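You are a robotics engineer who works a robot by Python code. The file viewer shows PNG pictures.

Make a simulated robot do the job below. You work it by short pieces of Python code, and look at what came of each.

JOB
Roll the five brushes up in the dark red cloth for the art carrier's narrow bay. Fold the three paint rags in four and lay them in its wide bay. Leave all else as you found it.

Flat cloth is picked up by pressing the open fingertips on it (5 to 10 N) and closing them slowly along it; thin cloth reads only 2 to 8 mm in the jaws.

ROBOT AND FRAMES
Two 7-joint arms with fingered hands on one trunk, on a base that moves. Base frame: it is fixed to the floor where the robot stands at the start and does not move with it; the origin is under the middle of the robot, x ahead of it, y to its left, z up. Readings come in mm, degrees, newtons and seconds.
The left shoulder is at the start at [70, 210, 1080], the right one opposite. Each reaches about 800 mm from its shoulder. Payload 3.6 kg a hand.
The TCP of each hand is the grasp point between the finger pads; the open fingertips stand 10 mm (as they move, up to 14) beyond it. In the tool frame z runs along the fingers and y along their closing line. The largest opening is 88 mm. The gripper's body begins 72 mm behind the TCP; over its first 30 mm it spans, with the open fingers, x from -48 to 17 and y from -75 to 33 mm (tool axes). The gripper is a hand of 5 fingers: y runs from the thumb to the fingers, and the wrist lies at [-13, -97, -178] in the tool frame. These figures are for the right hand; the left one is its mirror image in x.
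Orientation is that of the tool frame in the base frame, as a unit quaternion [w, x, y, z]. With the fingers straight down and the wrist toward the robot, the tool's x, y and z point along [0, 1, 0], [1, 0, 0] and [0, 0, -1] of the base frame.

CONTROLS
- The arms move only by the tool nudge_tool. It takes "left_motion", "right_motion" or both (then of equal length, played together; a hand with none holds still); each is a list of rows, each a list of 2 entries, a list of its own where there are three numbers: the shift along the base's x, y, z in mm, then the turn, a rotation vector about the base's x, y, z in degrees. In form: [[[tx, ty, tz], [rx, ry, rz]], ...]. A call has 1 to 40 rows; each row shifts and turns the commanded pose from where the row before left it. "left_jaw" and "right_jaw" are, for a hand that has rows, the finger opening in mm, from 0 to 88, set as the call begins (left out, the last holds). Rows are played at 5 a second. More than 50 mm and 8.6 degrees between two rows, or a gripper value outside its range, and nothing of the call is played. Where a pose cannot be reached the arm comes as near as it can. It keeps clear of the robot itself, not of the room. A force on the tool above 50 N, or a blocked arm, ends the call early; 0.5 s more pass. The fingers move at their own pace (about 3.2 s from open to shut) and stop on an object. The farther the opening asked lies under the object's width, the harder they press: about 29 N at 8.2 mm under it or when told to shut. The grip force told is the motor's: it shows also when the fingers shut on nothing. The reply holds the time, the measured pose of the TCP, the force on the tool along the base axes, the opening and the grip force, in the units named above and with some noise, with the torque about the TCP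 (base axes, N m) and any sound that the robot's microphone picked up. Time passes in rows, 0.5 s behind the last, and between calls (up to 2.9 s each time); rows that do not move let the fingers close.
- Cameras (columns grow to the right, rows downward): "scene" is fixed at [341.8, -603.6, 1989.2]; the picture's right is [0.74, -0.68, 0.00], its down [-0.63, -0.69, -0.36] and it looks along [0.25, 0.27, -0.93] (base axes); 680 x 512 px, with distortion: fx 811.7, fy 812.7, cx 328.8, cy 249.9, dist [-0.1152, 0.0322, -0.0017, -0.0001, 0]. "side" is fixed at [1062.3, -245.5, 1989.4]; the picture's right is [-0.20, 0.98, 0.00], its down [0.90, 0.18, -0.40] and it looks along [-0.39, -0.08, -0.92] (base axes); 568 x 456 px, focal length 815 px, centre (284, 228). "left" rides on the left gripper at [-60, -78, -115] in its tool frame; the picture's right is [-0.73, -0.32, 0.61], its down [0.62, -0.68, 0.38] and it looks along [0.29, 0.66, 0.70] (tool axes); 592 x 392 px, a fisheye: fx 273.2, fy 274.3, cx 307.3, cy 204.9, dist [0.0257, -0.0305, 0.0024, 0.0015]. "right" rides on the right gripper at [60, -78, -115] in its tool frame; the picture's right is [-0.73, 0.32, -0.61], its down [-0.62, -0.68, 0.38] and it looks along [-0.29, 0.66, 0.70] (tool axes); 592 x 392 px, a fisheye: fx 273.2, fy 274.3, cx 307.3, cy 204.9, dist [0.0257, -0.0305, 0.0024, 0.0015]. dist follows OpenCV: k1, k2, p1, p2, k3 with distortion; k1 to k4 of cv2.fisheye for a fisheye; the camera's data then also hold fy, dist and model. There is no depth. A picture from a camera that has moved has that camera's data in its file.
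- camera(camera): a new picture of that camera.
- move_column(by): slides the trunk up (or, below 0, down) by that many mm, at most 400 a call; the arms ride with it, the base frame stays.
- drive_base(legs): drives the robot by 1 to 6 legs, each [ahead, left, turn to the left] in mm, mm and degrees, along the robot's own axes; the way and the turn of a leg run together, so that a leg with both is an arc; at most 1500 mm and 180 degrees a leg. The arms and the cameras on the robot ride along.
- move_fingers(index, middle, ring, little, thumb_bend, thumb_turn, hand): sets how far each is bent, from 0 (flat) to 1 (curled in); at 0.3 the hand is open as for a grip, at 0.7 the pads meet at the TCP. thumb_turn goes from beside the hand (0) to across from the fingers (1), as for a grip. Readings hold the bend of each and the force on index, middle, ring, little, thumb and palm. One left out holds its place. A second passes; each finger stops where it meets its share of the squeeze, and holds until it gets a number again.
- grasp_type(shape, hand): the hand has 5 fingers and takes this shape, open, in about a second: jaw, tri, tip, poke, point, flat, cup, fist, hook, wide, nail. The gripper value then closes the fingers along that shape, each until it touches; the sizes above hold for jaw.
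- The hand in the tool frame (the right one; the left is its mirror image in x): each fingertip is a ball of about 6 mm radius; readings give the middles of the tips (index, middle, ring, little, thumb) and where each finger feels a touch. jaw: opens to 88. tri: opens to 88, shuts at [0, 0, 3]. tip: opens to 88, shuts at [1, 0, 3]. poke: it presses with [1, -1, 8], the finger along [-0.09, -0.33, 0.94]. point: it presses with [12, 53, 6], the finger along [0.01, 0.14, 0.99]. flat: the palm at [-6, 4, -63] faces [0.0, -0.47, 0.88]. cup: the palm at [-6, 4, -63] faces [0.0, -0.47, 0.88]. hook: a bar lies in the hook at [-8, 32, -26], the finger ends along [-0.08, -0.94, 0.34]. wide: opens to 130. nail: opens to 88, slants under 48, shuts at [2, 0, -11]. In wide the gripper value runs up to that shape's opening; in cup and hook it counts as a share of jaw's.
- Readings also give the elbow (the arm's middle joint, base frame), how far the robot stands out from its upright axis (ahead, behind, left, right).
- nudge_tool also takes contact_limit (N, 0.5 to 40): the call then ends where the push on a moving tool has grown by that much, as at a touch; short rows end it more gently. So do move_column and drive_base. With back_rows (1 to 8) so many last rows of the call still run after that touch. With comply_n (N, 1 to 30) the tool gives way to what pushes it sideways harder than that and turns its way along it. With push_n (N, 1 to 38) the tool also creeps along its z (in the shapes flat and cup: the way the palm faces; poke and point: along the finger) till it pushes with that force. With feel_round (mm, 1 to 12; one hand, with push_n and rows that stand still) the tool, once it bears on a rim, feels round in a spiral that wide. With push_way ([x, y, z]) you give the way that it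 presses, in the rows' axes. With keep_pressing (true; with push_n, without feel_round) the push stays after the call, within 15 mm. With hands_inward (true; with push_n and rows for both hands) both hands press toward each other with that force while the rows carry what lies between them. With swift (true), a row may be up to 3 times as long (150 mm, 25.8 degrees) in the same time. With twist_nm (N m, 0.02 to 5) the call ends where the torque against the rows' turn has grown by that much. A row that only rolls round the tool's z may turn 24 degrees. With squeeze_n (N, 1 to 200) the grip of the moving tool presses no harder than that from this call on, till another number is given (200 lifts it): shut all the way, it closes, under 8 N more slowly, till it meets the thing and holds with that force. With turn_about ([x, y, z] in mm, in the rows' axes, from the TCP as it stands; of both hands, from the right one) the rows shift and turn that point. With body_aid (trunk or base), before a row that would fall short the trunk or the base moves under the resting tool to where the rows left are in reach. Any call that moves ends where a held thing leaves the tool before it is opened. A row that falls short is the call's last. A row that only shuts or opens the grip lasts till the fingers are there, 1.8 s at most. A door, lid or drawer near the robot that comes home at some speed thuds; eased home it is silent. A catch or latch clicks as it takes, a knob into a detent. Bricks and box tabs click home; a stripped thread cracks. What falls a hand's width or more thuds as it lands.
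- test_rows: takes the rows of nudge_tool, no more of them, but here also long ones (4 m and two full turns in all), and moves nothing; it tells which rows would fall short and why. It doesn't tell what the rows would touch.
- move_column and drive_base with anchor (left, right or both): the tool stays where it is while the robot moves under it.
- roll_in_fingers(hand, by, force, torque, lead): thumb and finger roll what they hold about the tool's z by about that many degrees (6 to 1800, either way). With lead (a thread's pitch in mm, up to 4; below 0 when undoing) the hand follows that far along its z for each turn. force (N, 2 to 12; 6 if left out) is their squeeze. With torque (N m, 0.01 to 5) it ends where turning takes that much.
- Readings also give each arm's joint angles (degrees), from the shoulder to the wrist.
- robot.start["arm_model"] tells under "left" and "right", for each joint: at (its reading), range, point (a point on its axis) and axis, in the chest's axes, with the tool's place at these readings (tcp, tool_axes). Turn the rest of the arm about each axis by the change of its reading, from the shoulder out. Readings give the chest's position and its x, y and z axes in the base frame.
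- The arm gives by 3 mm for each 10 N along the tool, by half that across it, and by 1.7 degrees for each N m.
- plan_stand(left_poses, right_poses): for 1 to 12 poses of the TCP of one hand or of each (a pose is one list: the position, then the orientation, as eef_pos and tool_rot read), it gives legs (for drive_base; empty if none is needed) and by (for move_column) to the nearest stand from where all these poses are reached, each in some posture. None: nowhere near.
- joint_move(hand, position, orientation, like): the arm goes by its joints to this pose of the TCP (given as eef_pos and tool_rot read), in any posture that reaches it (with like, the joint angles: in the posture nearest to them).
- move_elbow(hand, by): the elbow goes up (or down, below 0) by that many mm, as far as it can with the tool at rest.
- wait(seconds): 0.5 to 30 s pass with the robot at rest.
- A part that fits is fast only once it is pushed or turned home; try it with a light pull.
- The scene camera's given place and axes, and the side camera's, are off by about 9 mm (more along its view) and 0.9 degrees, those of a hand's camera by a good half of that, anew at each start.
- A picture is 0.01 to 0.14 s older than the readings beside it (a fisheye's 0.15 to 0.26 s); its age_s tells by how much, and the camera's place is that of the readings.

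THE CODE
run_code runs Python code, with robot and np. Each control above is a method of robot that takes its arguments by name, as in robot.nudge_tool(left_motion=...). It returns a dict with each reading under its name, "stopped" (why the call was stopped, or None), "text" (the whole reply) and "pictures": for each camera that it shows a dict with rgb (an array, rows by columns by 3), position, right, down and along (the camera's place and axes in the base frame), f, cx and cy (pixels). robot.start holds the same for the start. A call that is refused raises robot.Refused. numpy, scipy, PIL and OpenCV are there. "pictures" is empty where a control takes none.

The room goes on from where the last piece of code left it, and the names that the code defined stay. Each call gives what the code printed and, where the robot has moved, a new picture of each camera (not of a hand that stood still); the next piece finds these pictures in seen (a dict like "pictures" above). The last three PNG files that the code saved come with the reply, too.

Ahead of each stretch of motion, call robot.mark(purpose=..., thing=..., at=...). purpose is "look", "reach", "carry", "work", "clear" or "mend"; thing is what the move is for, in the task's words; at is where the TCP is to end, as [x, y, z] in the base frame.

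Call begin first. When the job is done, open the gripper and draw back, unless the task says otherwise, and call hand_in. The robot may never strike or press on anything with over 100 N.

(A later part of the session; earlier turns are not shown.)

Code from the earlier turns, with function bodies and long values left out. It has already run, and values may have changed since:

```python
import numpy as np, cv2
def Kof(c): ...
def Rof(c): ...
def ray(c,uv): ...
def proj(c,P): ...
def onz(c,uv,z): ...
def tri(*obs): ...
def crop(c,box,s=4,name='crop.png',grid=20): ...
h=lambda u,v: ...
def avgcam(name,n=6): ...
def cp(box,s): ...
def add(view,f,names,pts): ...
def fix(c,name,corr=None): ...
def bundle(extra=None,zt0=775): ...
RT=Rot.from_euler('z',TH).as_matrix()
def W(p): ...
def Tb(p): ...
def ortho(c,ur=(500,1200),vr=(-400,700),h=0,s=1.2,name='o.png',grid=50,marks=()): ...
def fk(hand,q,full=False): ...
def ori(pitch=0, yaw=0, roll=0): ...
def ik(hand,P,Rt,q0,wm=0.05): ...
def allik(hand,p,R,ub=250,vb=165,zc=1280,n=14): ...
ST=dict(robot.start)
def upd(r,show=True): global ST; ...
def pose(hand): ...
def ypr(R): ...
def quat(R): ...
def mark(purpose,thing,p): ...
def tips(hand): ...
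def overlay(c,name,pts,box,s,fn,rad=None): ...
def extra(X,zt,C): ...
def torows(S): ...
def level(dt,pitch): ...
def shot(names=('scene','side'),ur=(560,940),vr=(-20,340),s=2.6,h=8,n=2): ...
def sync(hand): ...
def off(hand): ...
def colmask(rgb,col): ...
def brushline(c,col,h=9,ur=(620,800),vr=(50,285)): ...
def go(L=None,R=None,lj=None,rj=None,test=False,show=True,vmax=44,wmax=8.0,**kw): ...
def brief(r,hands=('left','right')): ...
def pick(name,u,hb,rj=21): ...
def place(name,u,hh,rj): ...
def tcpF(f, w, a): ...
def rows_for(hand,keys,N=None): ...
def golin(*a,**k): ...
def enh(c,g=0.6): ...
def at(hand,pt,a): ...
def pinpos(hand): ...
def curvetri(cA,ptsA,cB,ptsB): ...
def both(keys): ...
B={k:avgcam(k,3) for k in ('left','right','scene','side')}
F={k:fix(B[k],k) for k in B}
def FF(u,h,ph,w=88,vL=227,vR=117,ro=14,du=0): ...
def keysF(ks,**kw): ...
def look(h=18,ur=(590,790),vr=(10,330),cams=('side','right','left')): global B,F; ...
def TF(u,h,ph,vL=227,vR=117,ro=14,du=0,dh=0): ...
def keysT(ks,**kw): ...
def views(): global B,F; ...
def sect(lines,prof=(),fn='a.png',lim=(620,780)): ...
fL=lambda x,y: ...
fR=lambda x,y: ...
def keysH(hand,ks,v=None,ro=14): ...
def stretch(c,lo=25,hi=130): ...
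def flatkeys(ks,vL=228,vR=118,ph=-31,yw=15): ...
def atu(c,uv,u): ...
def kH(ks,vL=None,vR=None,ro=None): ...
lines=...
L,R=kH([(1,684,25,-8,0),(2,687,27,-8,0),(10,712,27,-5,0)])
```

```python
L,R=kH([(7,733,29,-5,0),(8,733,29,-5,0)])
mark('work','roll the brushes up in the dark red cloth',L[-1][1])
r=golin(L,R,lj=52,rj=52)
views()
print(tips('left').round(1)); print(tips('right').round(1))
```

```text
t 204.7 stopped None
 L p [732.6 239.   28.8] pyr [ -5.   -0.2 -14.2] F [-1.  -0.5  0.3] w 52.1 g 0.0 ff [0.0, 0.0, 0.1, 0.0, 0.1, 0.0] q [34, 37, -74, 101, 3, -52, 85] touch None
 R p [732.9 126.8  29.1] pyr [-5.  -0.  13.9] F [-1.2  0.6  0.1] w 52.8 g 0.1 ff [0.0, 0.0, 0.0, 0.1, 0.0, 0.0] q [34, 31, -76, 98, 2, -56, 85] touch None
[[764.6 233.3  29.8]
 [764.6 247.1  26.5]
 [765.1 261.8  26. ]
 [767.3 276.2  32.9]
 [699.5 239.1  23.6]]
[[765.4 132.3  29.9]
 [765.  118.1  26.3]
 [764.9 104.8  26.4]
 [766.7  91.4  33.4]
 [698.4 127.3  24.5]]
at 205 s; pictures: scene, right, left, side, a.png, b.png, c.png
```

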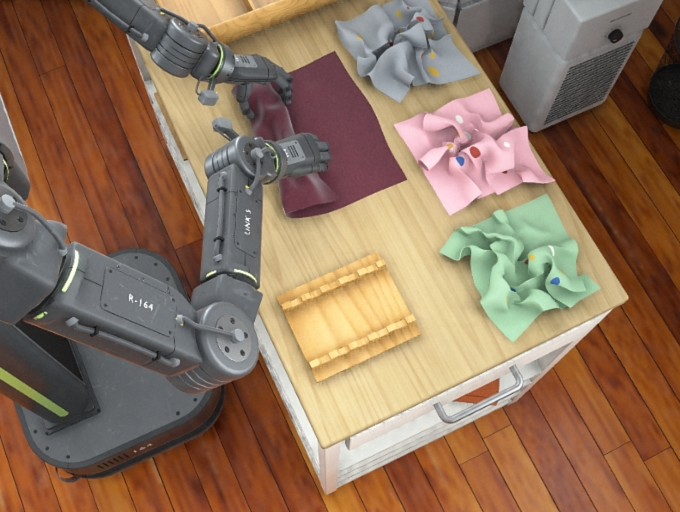

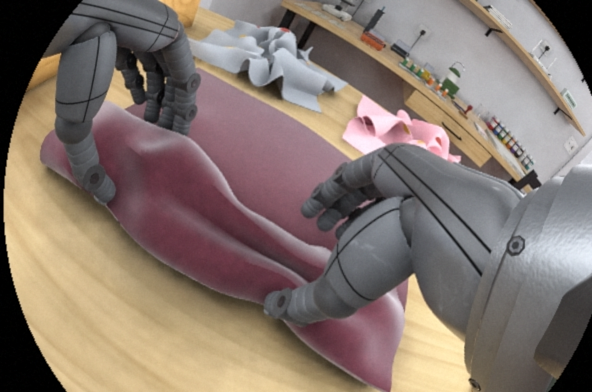

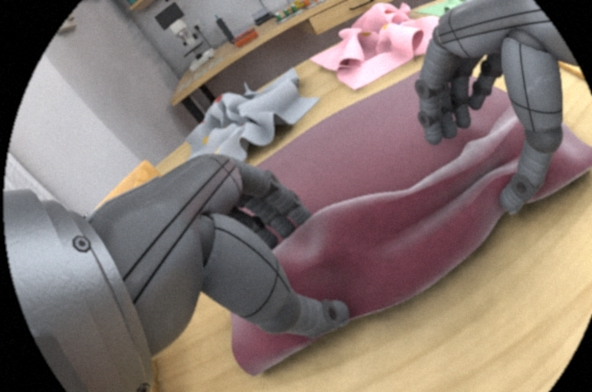

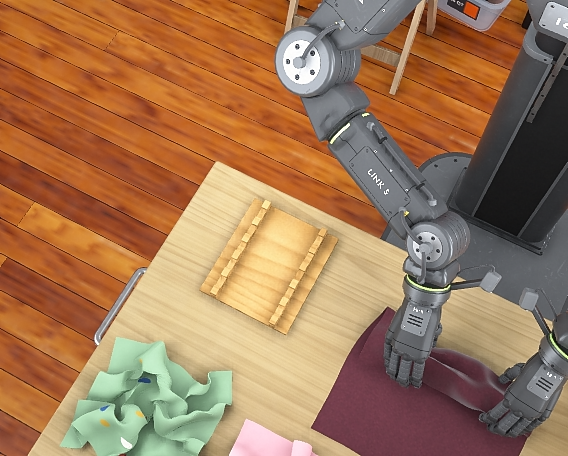

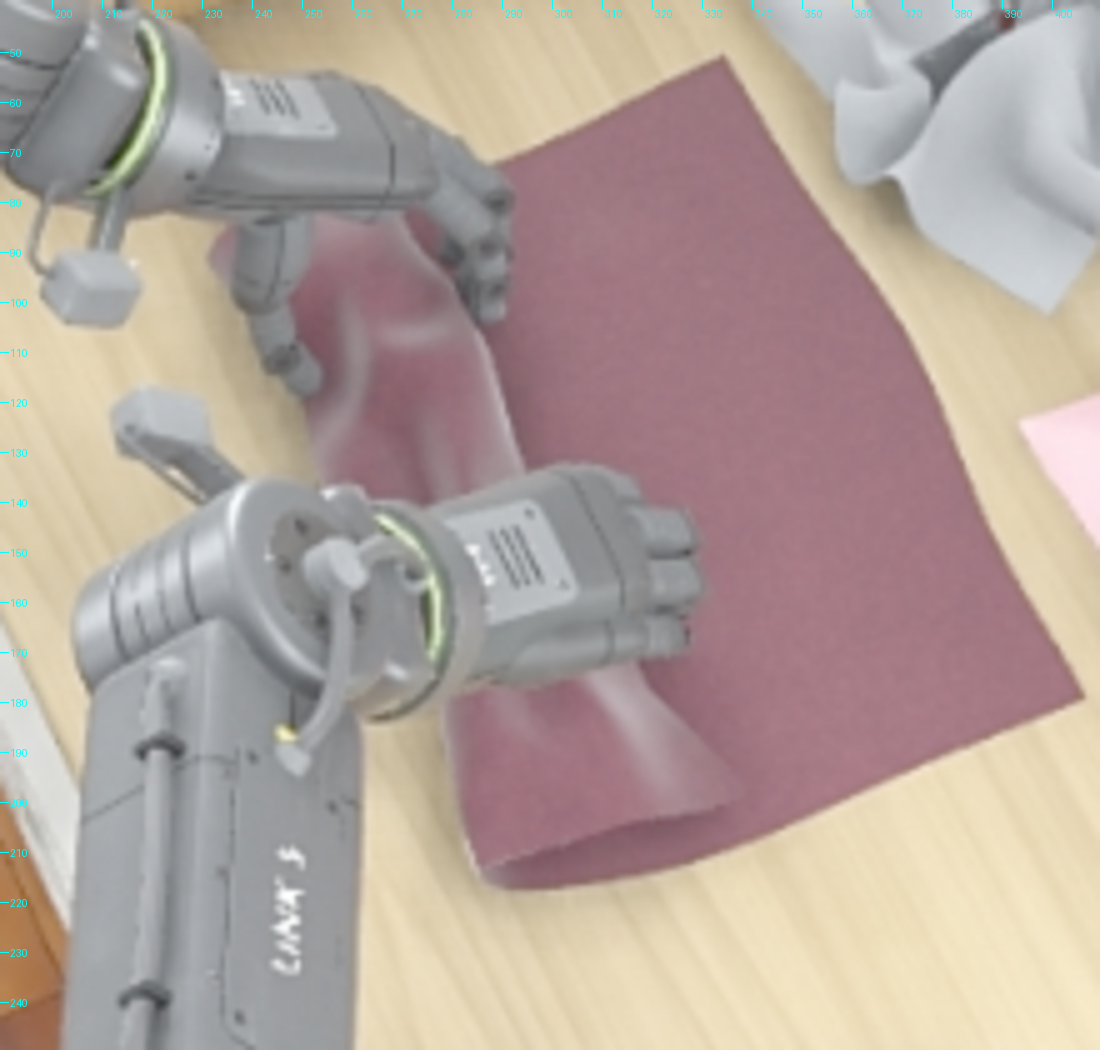

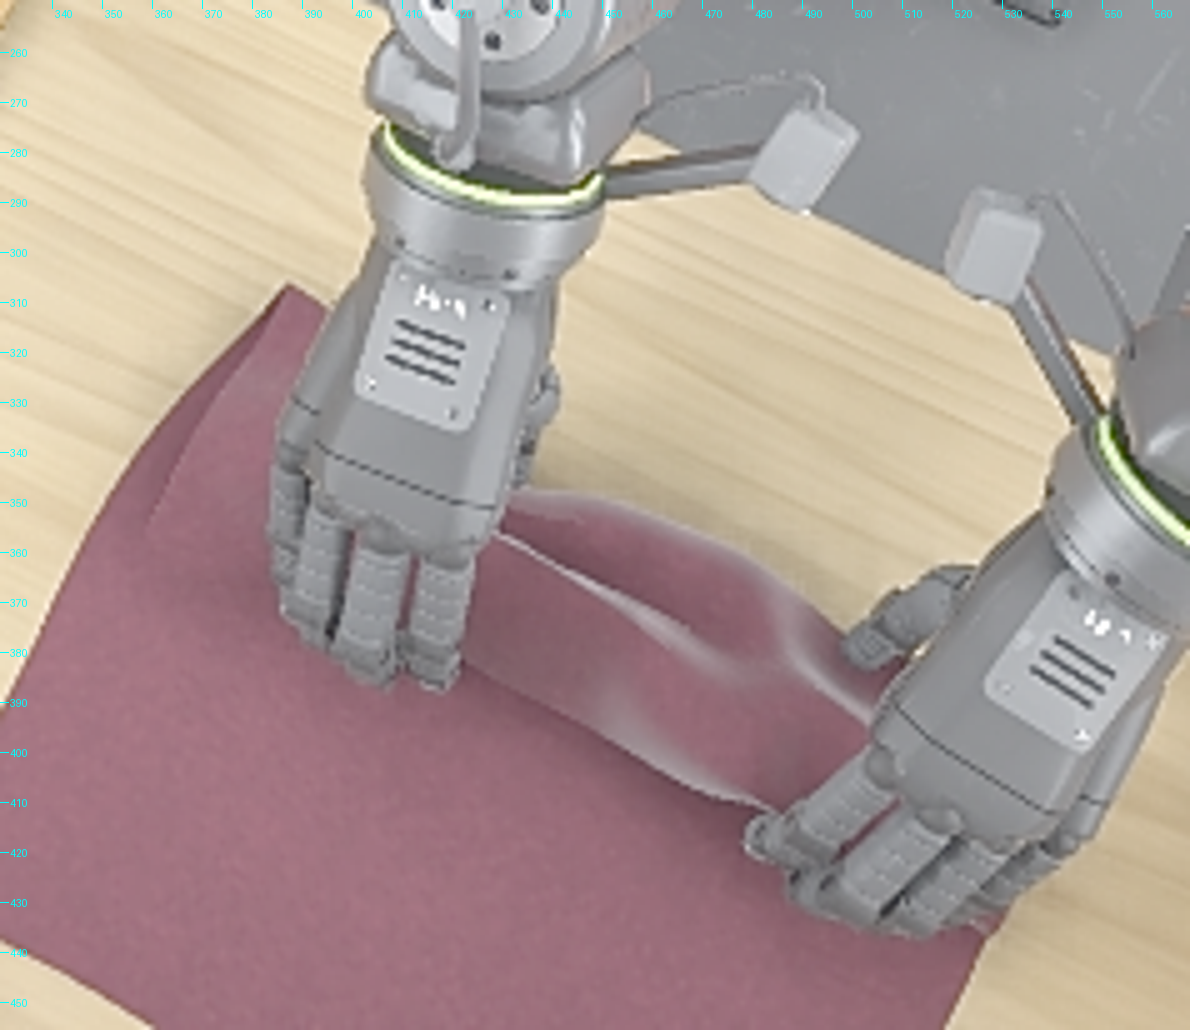

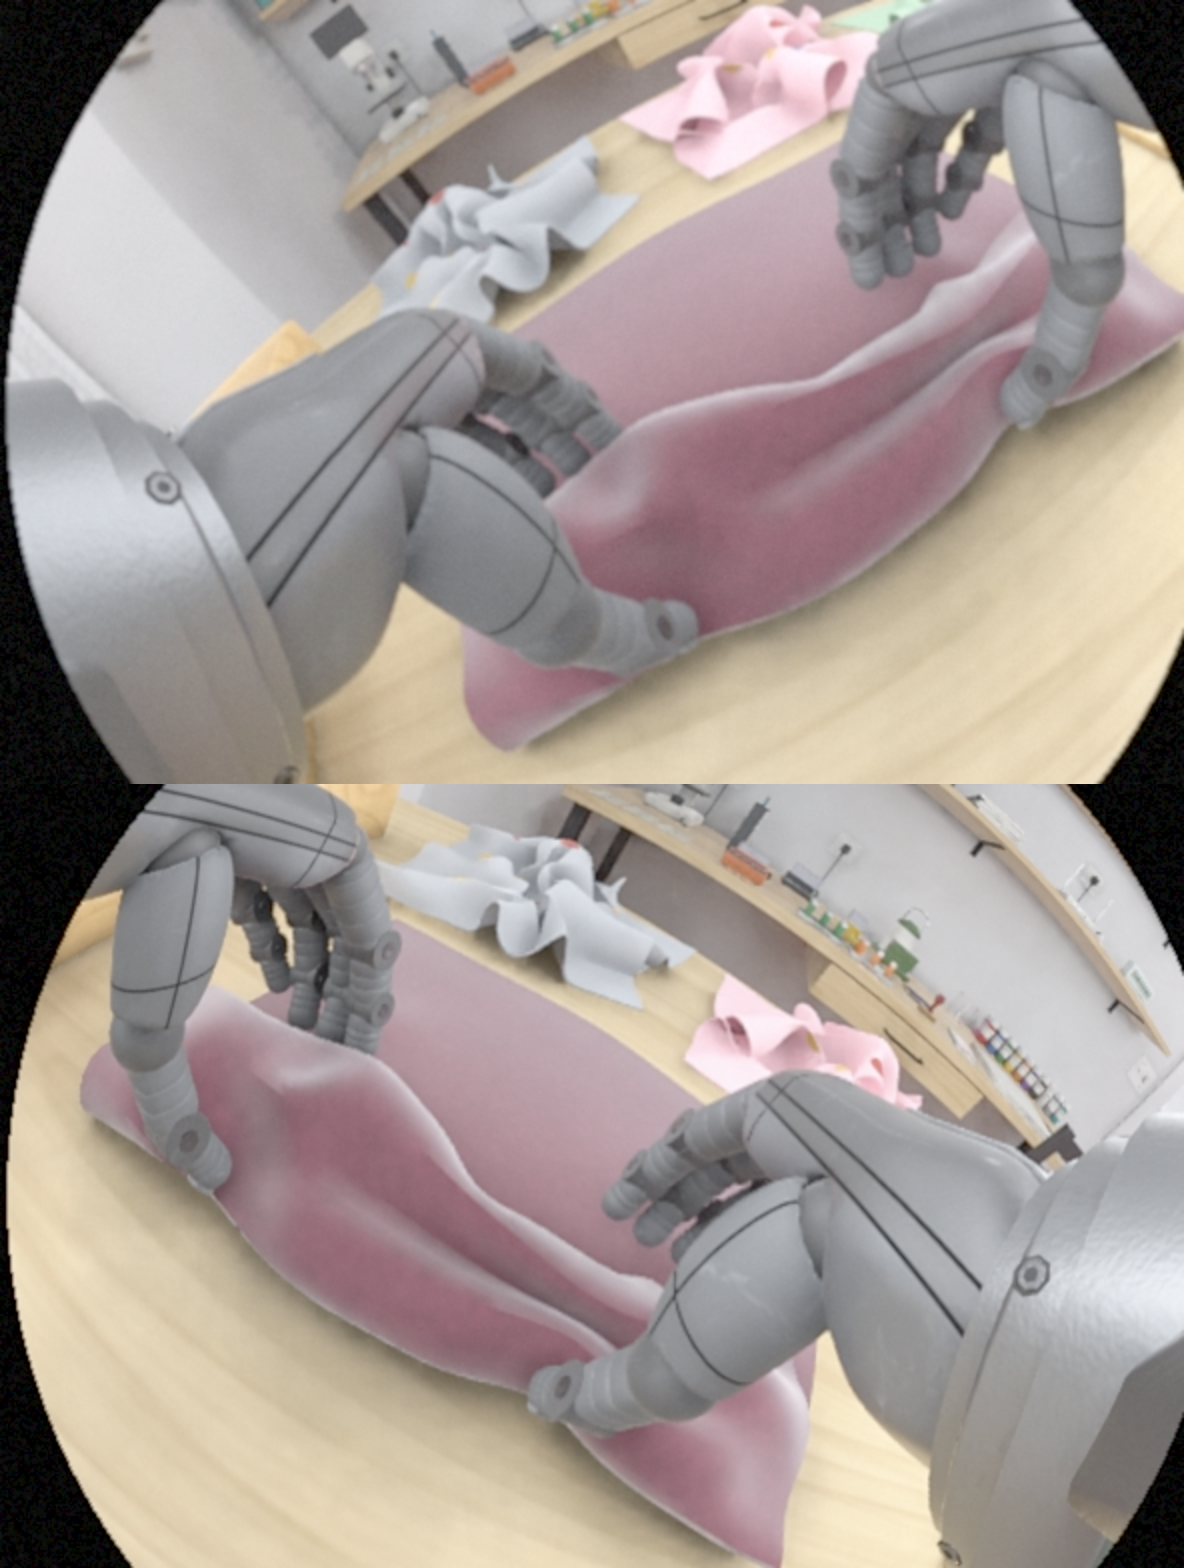

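```python
ortho(enh(F['scene'],.55),(660,930),(0,330),12,3,'a.png',25)
ortho(enh(F['side'],.55),(660,930),(0,330),12,3,'b.png',25)
lines=[('side',[(462,355)]),('side',[(458,373)]),('side',[(450,397)]),('side',[(451,391)]),('side',[(435,364)]),('side',[(428,385)]),('side',[(440,349)]),
       ('scene',[(254,133)]),('scene',[(275,127)]),('scene',[(293,127)]),
       ('right',[(238,203)]),('right',[(215,235)]),('right',[(200,250)]),('right',[(175,275)]),('right',[(205,155)]),
       ('left',[(400,193)]),('left',[(405,222)]),('left',[(410,240)]),('left',[(425,282)])]
sect(lines,lim=(670,800),fn='c.png')
```

```text
at 205 s; pictures: a.png, b.png, c.png
```

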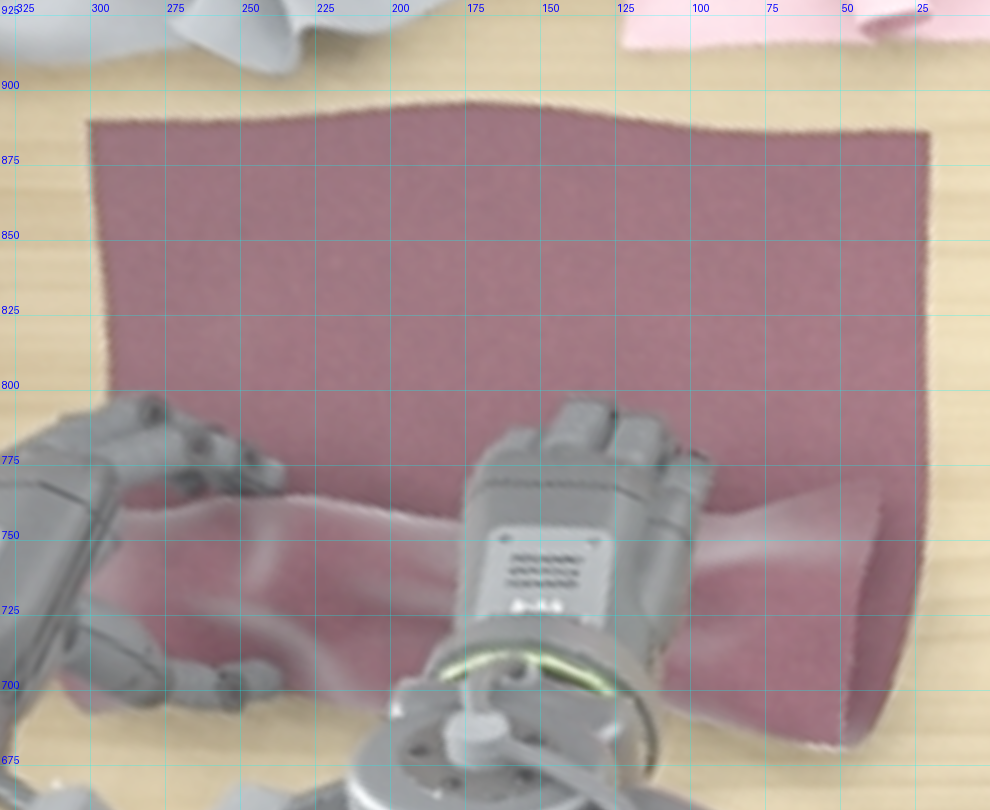

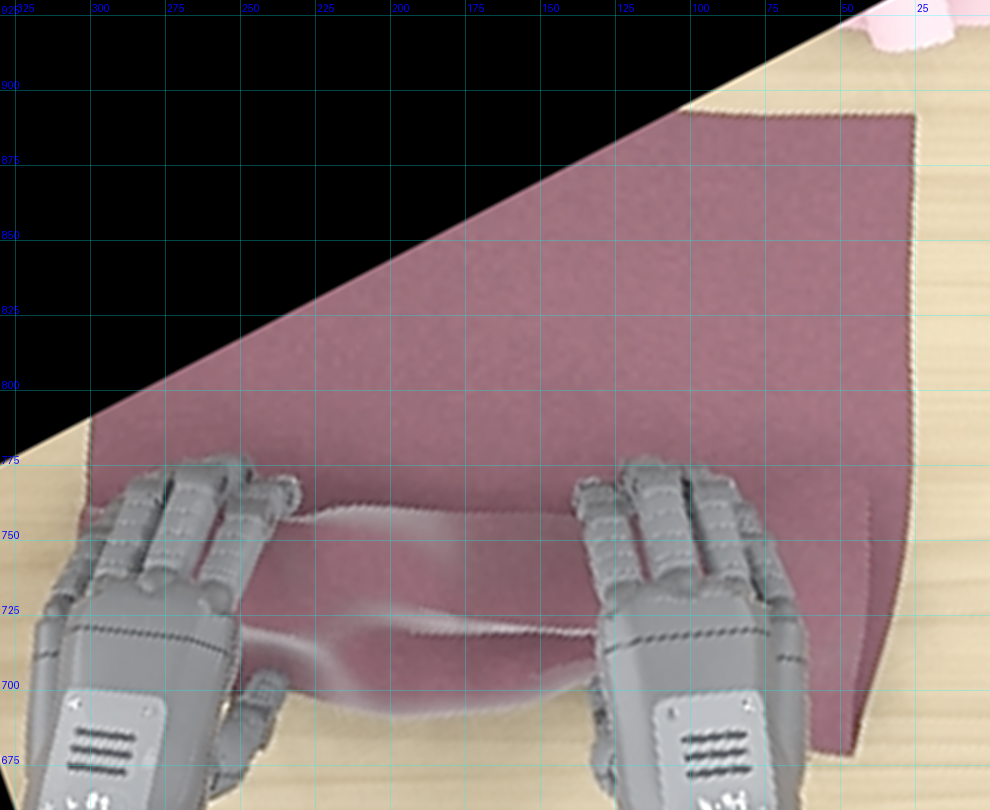

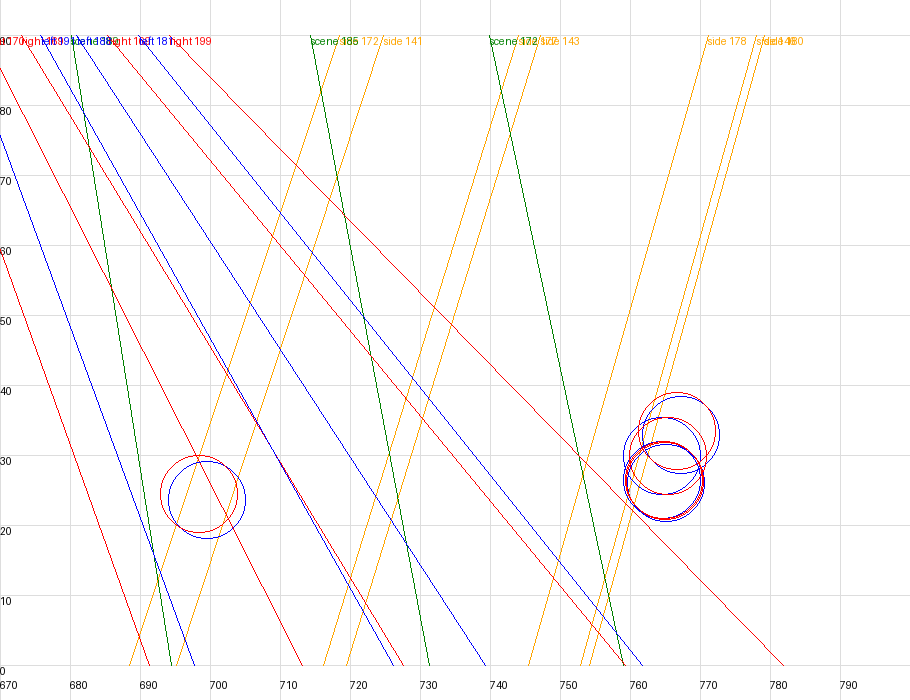

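```python
L=[(3,(731,238,31),(-5,0,-14)),(7,(745,244,72),(-3,0,-9))]; R=[(3,(731,127,31),(-5,0,14)),(7,(745,108,72),(-3,0,9))]
mark('clear','the roll of dark red cloth',L[-1][1])
r=go(L,R,lj=70,rj=70)
L=[(3,(810,252,66),(0,0,-3)),(7,(848,255,42),(3,0,0))]; R=[(3,(810,80,66),(0,0,3)),(7,(848,70,42),(3,0,0))]
mark('reach','far edge of the dark red cloth',L[-1][1])
r=go(L,R,lj=36,rj=36)
views()
print(tips('left').round(1)); print(tips('right').round(1))
ortho(enh(F['scene'],.55),(660,930),(0,330),8,3,'a.png',25);
```

```text
t 207.2 stopped None
 L p [744.3 245.   72. ] pyr [-2.9 -0.4 -9.2] F [-0.9 -1.3  0.4] w 69.4 g 0.1 ff [0.0, 0.0, 0.1, 0.0, 0.0, 0.0] q [41, 38, -75, 106, 12, -62, 79] touch None
 R p [745.4 108.4  72.3] pyr [-2.9 -0.2  9.1] F [ 0.   0.9 -0.7] w 69.8 g 0.1 ff [0.0, 0.0, 0.0, 0.0, 0.0, 0.1] q [41, 33, -75, 104, 11, -65, 80] touch None
t 209.1 stopped None
 L p [847.6 255.8  41.9] pyr [ 3.2 -0.2  0.2] F [-1.2 -0.1  0.6] w 36.0 g 0.1 ff [0.0, 0.0, 0.1, 0.1, 0.0, 0.1] q [52, 22, -77, 72, 27, -57, 61] touch None
 R p [848.1  70.2  42. ] pyr [3.  0.1 0.2] F [ 0.2  0.3 -0.7] w 36.2 g 0.0 ff [0.1, 0.1, 0.1, 0.1, 0.0, 0.1] q [51, 22, -76, 72, 27, -57, 61] touch None
[[872.  251.2  36.7]
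 [872.2 264.4  37.8]
 [872.3 278.6  41. ]
 [874.5 291.7  50.9]
 [822.6 256.1  40.9]]
[[871.8  75.9  37.9]
 [871.4  61.6  37.9]
 [871.7  47.5  40.6]
 [874.3  35.3  51. ]
 [822.5  70.5  41.7]]
at 209 s; pictures: scene, right, left, side, b.png, c.png, a.png
```

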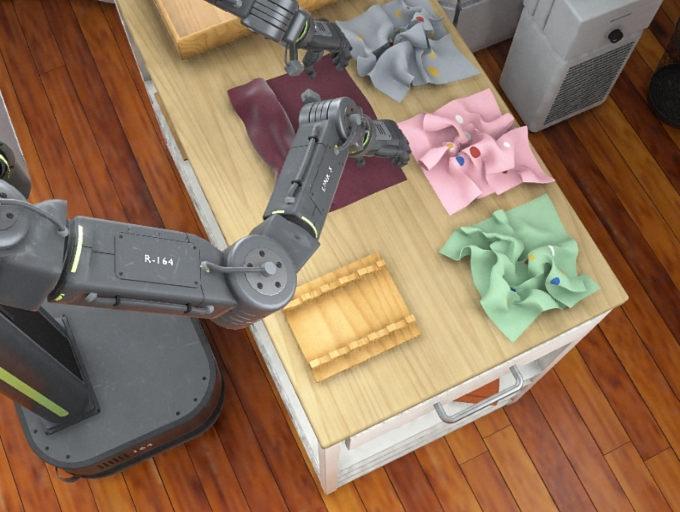

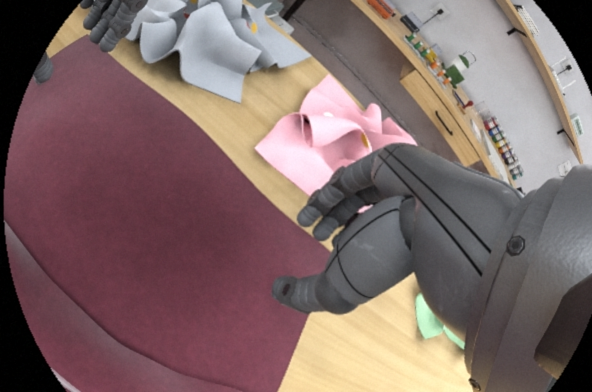

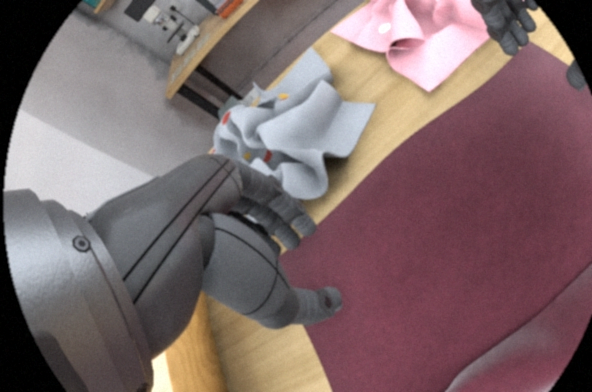

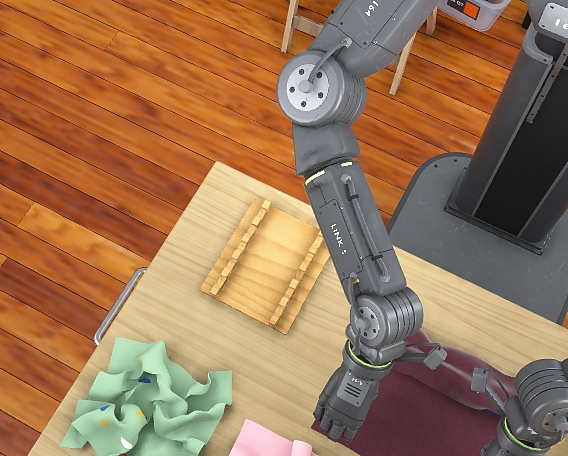

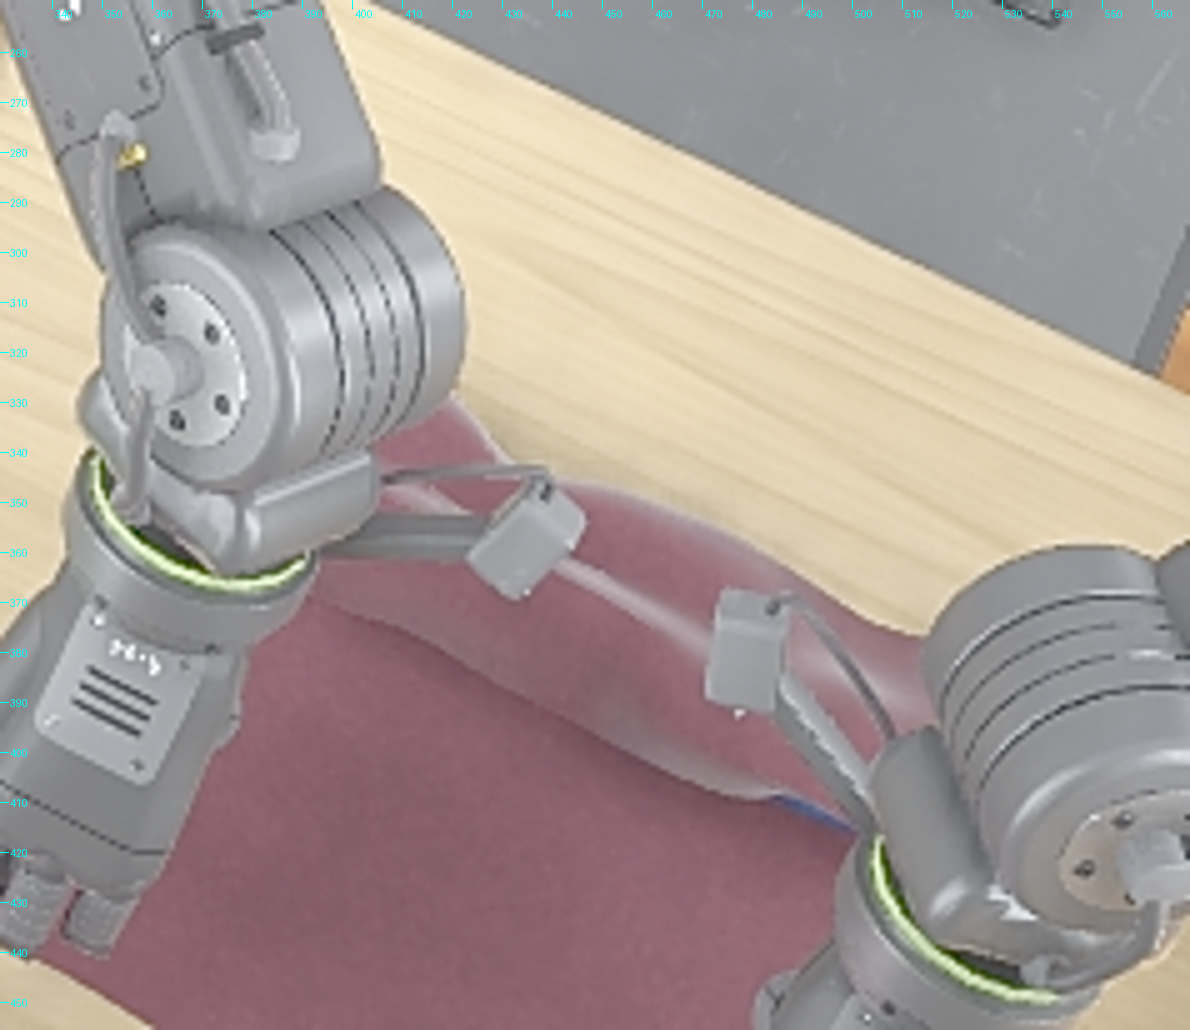

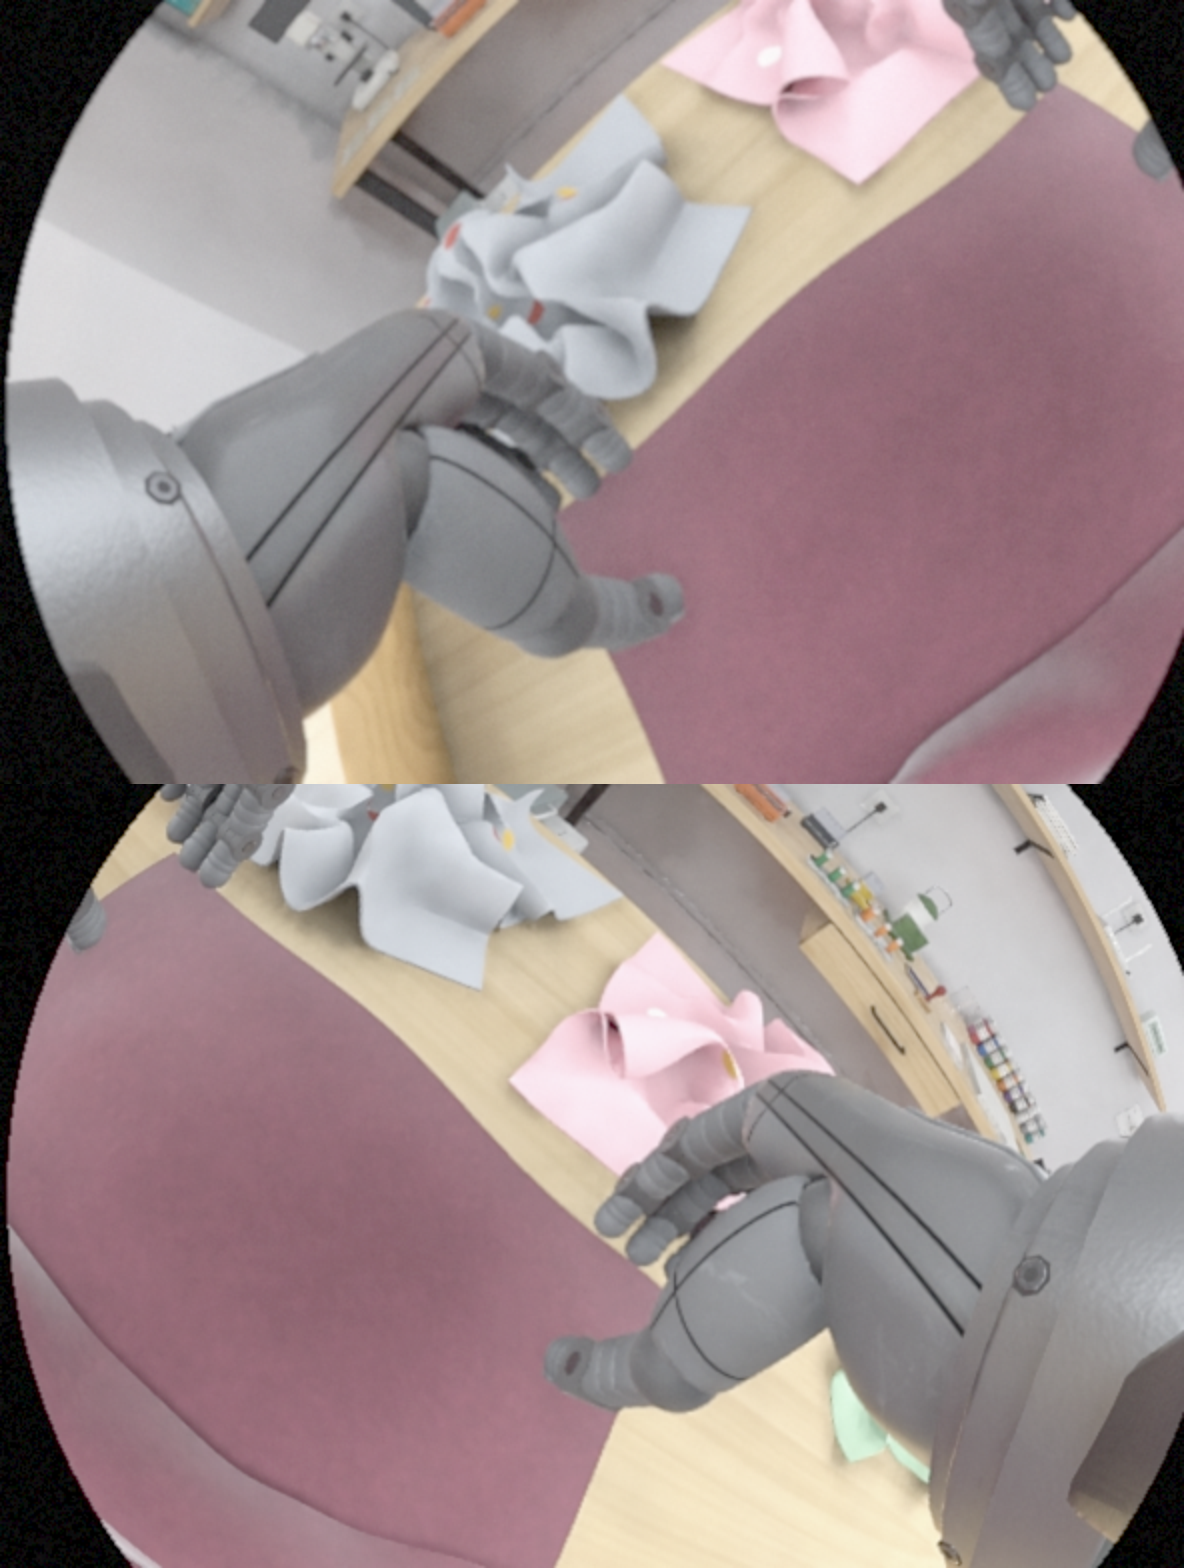

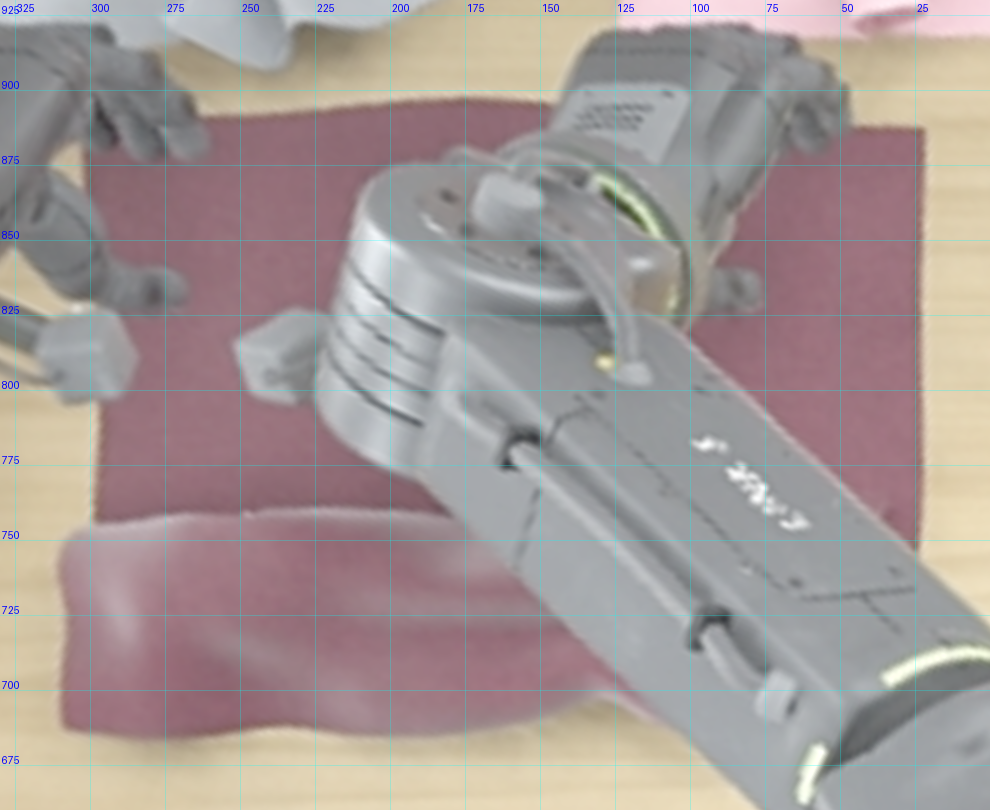

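```python
L=[(3,(859,255,22),(3,0,0))]; R=[(3,(856,70,22),(3,0,0))]
mark('reach','far edge of the dark red cloth',(859,255,15))
r=go(L,R)
z=[[[0,0,0],[0,0,0]]]*5
r=upd(robot.nudge_tool(left_motion=z,right_motion=z,push_n=6))
print(tips('left').round(1)); print(tips('right').round(1)); print(r['text'][:1500])
```

```text
t 210.3 stopped None
 L p [859.3 255.7  21.7] pyr [ 3.2 -0.2  0.2] F [-0.4 -0.3  0.9] w 36.0 g 0.0 ff [0.1, 0.0, 0.0, 0.1, 0.0, 0.0] q [51, 19, -77, 64, 27, -53, 59] touch None
 R p [856.3  69.8  22. ] pyr [ 3.  -0.   0.2] F [ 0.1 -0.1 -0.9] w 36.2 g 0.1 ff [0.0, 0.0, 0.1, 0.1, 0.0, 0.1] q [51, 20, -76, 65, 26, -53, 59] touch None
t 211.6 stopped None
 L p [858.7 255.9  17.4] pyr [ 3.2 -0.2  0.1] F [ 0.  -0.4  0.6] w 36.0 g 0.0 ff [0.0, 0.0, 0.0, 0.0, 0.0, 0.1] q [51, 18, -77, 63, 27, -52, 59] touch None
 R p [856.1  70.7  15.2] pyr [2.5 0.1 0.3] F [ 0.2 -0.7  6.8] w 36.5 g 0.1 ff [0.0, 0.1, 0.0, 0.0, 0.0, 0.0] q [50, 19, -76, 64, 25, -51, 60] touch None
[[883.2 251.3  12.2]
 [883.4 264.6  13.3]
 [883.5 278.8  16.4]
 [885.7 291.8  26.3]
 [833.7 256.2  16.4]]
[[879.2  75.7  11.2]
 [879.5  62.1  11.2]
 [879.7  48.   14. ]
 [882.3  35.8  24.4]
 [830.6  71.   14.7]]
t: 211.6
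left_eef_pos: [896.0, -11.0, 813.4]
left_tool_rot: [-0.023, 0.806, 0.591, -0.016]
left_contact_force: [-0.1, -0.4, 0.6]
left_mean force: [-0.24, -0.18, 0.9]
left_moment: [0.05, 0.02, 0.04]
left_gripper_width: 36.0
left_gripper_force: 0.0
left_shape: jaw
left_bend: [0.54, 0.54, 0.53, 0.54, 0.53, 1.0]
left_finger forces: [0.0, 0.0, 0.0, 0.0, 0.0, 0.1]
left_fingertips: [[-4.6, 24.7, 3.8], [8.7, 24.8, 2.7], [22.9, 24.7, -0.4], [36.0, 26.3, -10.3], [0.2, -24.9, 2.4]]
left_joint angles: [51.1, 18.5, -77.0, 62.7, 26.9, -51.7, 59.2]
left_elbow: [665.0, 258.0, 1097.0]
right_eef_pos: [838.4, -187.1, 811.2]
right_tool_rot: [-0.019, 0.805, 0.593, -0.011]
right_contact_force: [0.0, -0.7, 6.8]
right_mean force: [0.22, -0.37, 2.18]
right_moment: [0.01, -0.19, 0.02]
right_gripper_width: 36.5
right_gripper_force: 0.1
right_shape: jaw
right_bend: [0.55, 0.54, 0.54, 0.53, 0.52, 1.0]
right_finger forces: [0.0, 0.1, 0.0, 0.0, 0.0, 0.0]
right_fingertips: [[5.0, 23.2, 3.0], [-8.6, 23.5, 2.9], [-22.7, 23.6, 0.1], [-34.9, 25.7, -10.5], [0.3, -25.5, 1.6]]
right_joint angles: [49.9, 19.0, -76.0, 63.6, 25.3, -51.4, 59.7]
right_elbow: [493.0, -279.0, 1093.0]
left joints allow a turn about the tool's z of: [30.0, -60.0]
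right joints allow a turn about the tool's z of: [60.0, -30.0]
trunk travel left (down, up): [-816.0, 124.0]
robot x, y, heading: [289.2, 80.9, -17.3]
stands out: [660.0, 270.0, 360.0, 360.0]
chest position: [290.9, 81.4, 1280.6]
chest axes: [[0.9543, -0.2988, -0.0022], [0.2988, 0
at 212 s; pictures: scene, right, left, side
```

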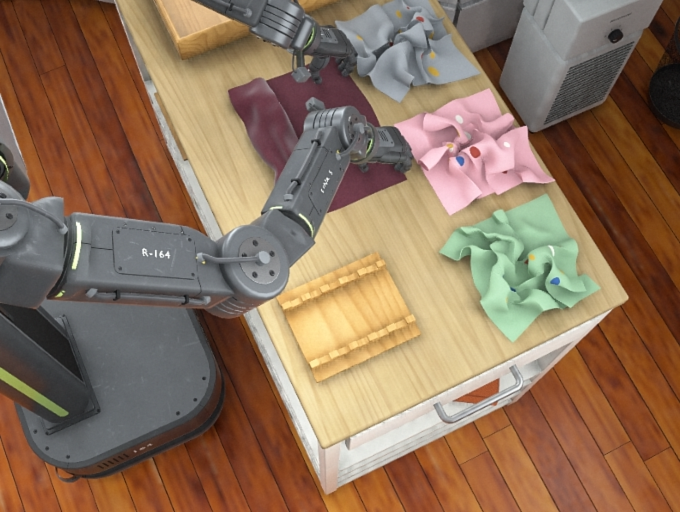

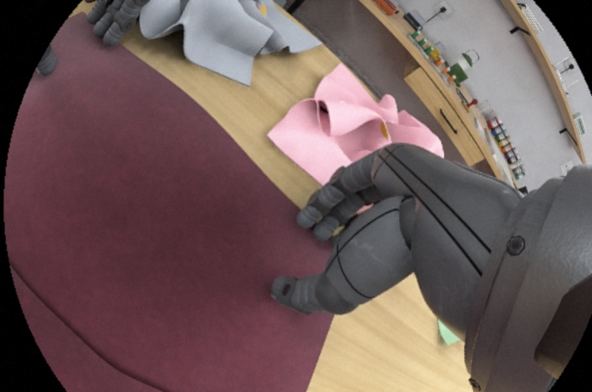

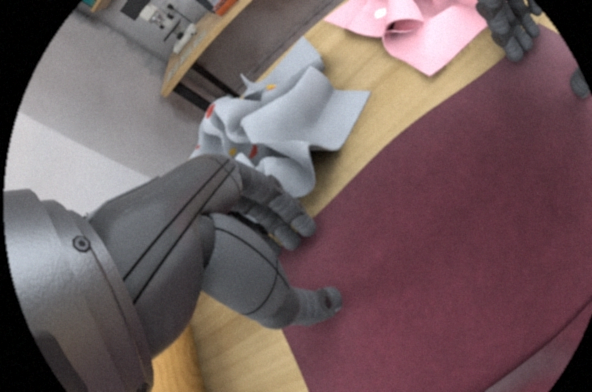

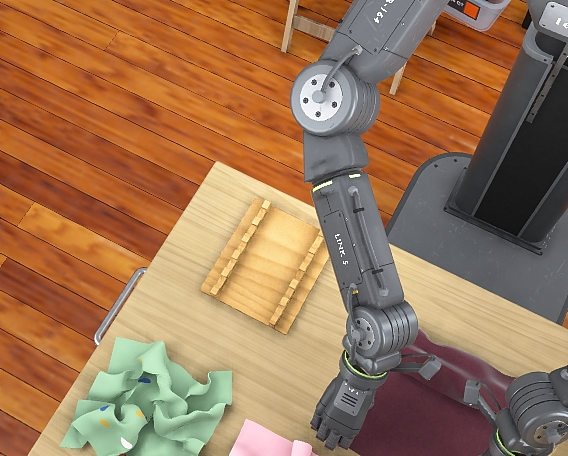

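```python
def rel(steps):  # steps: list of (du,dv,dh,dpitch) in table frame
    return [[list(RT@np.array(s[:3],float)),list(RT@np.array([0,s[3] if len(s)>3 else 0,0.]))] for s in steps]
def bal(hd):
    Fc=np.array(ST[hd+'_contact_force'])@RT; M=np.array(ST[hd+'_moment'])@RT
    return Fc.round(1),M.round(2),round(-1000*M[1]/max(Fc[2],.5),1)
r=upd(robot.nudge_tool(left_motion=rel([(0,0,-2,-2.3),(0,0,-1.5,-2.2),(0,0,0),(0,0,0),(0,0,0)]),right_motion=rel([(0,0,-.8,-2.3),(0,0,-.8,-2.2),(0,0,0),(0,0,0),(0,0,0)]),push_n=7))
print(tips('left').round(1)); print(tips('right').round(1)); print(bal('left'),bal('right'))
```

```text
t 213.4 stopped None
 L p [858.  255.2  15.2] pyr [-1.2 -0.2  0.1] F [ 0.2 -0.4  9. ] w 36.0 g 0.1 ff [0.0, 0.0, 0.0, 0.0, 0.1, 0.1] q [49, 20, -77, 65, 20, -50, 64] touch None
 R p [855.1  70.8  14.7] pyr [-1.3  0.1  0.3] F [0.4 0.2 8.4] w 35.0 g 0.1 ff [0.0, 0.1, 0.0, 0.0, 0.1, 0.0] q [48, 20, -76, 66, 19, -50, 64] touch None
[[882.8 250.5  11.9]
 [882.9 263.8  13. ]
 [882.8 278.   16.2]
 [884.2 291.1  26.1]
 [834.1 255.4  11.8]]
[[879.5  75.8  11.9]
 [880.2  62.2  10.1]
 [878.8  48.1  15. ]
 [880.6  35.9  25.6]
 [829.7  71.1  12.5]]
(array([ 0.2, -0.4,  9. ]), array([0. , 0.3, 0. ]), np.float64(-34.7)) (array([0.4, 0.2, 8.4]), array([0. , 0.3, 0. ]), np.float64(-31.2))
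at 213 s; pictures: scene, right, left, side
```

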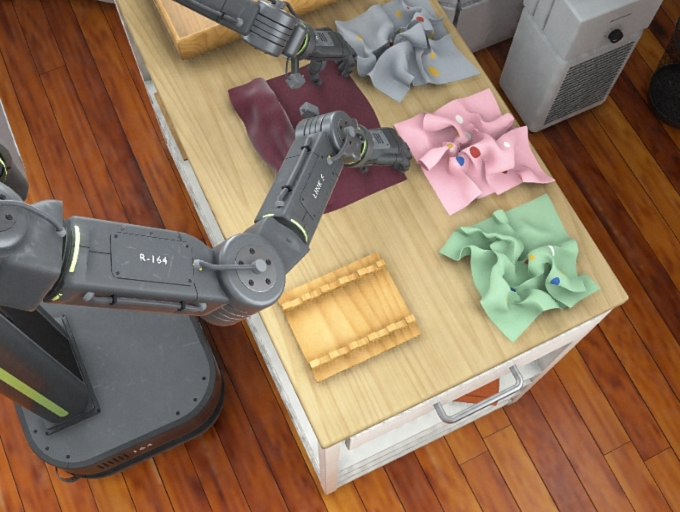

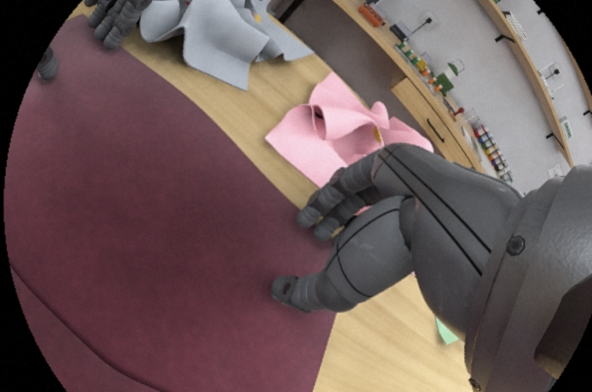

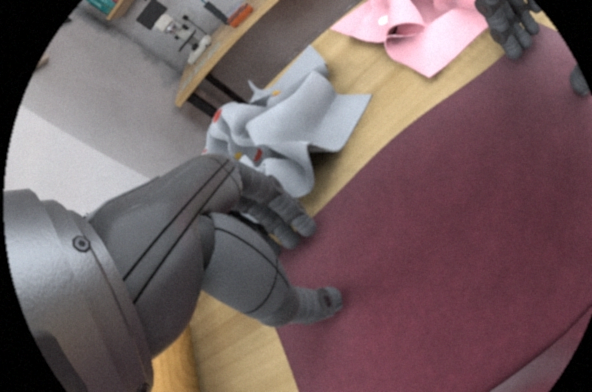

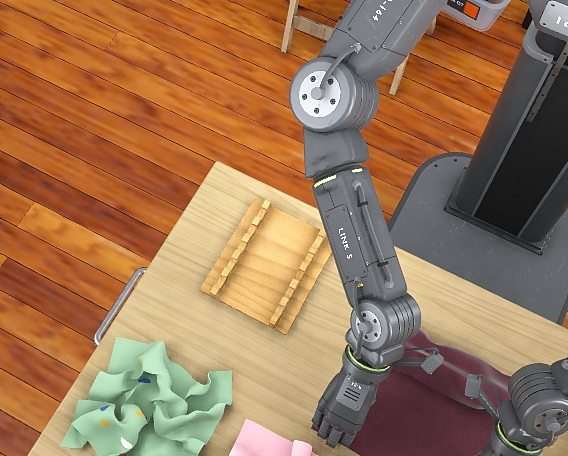

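```python
mark('work','pinch up the far edge of the dark red cloth',(858,255,14))
m=rel([(0,0,0,2.3)]+[(0,0,0)]*8)
r=upd(robot.nudge_tool(left_motion=m,right_motion=m,push_n=7,left_jaw=0,right_jaw=0,squeeze_n=200))
print(tips('left').round(1)); print(tips('right').round(1)); print(bal('left'),bal('right'))
views()
```

```text
t 215.8 stopped None
 L p [858.9 254.7  15.3] pyr [ 0.7 -0.1 -0. ] F [-0.  -0.6  5.8] w 0.0 g 29.1 ff [0.0, 0.1, 0.0, 0.1, 0.0, 0.1] q [50, 19, -77, 64, 23, -51, 62] touch None
 R p [856.2  70.4  13.8] pyr [0.7 0.1 0.1] F [ 1.  -0.6  4.5] w 0.0 g 28.9 ff [0.1, 0.1, 0.0, 0.1, 0.0, 0.0] q [49, 19, -76, 64, 22, -51, 62] touch None
[[862.8 249.9  11.7]
 [859.4 265.   11.2]
 [857.3 277.9  15.7]
 [859.8 291.1  25.1]
 [851.3 254.4  12.2]]
[[856.1  75.3  11. ]
 [856.2  61.1  10.5]
 [855.1  47.2  13.2]
 [855.7  34.6  23.8]
 [859.3  69.9  14.1]]
(array([-0. , -0.6,  5.8]), array([ 0.1, -0. ,  0. ]), np.float64(2.9)) (array([ 1. , -0.6,  4.5]), array([ 0., -0.,  0.]), np.float64(4.4))
at 217 s; pictures: scene, right, left, side, a.png, b.png, c.png
```

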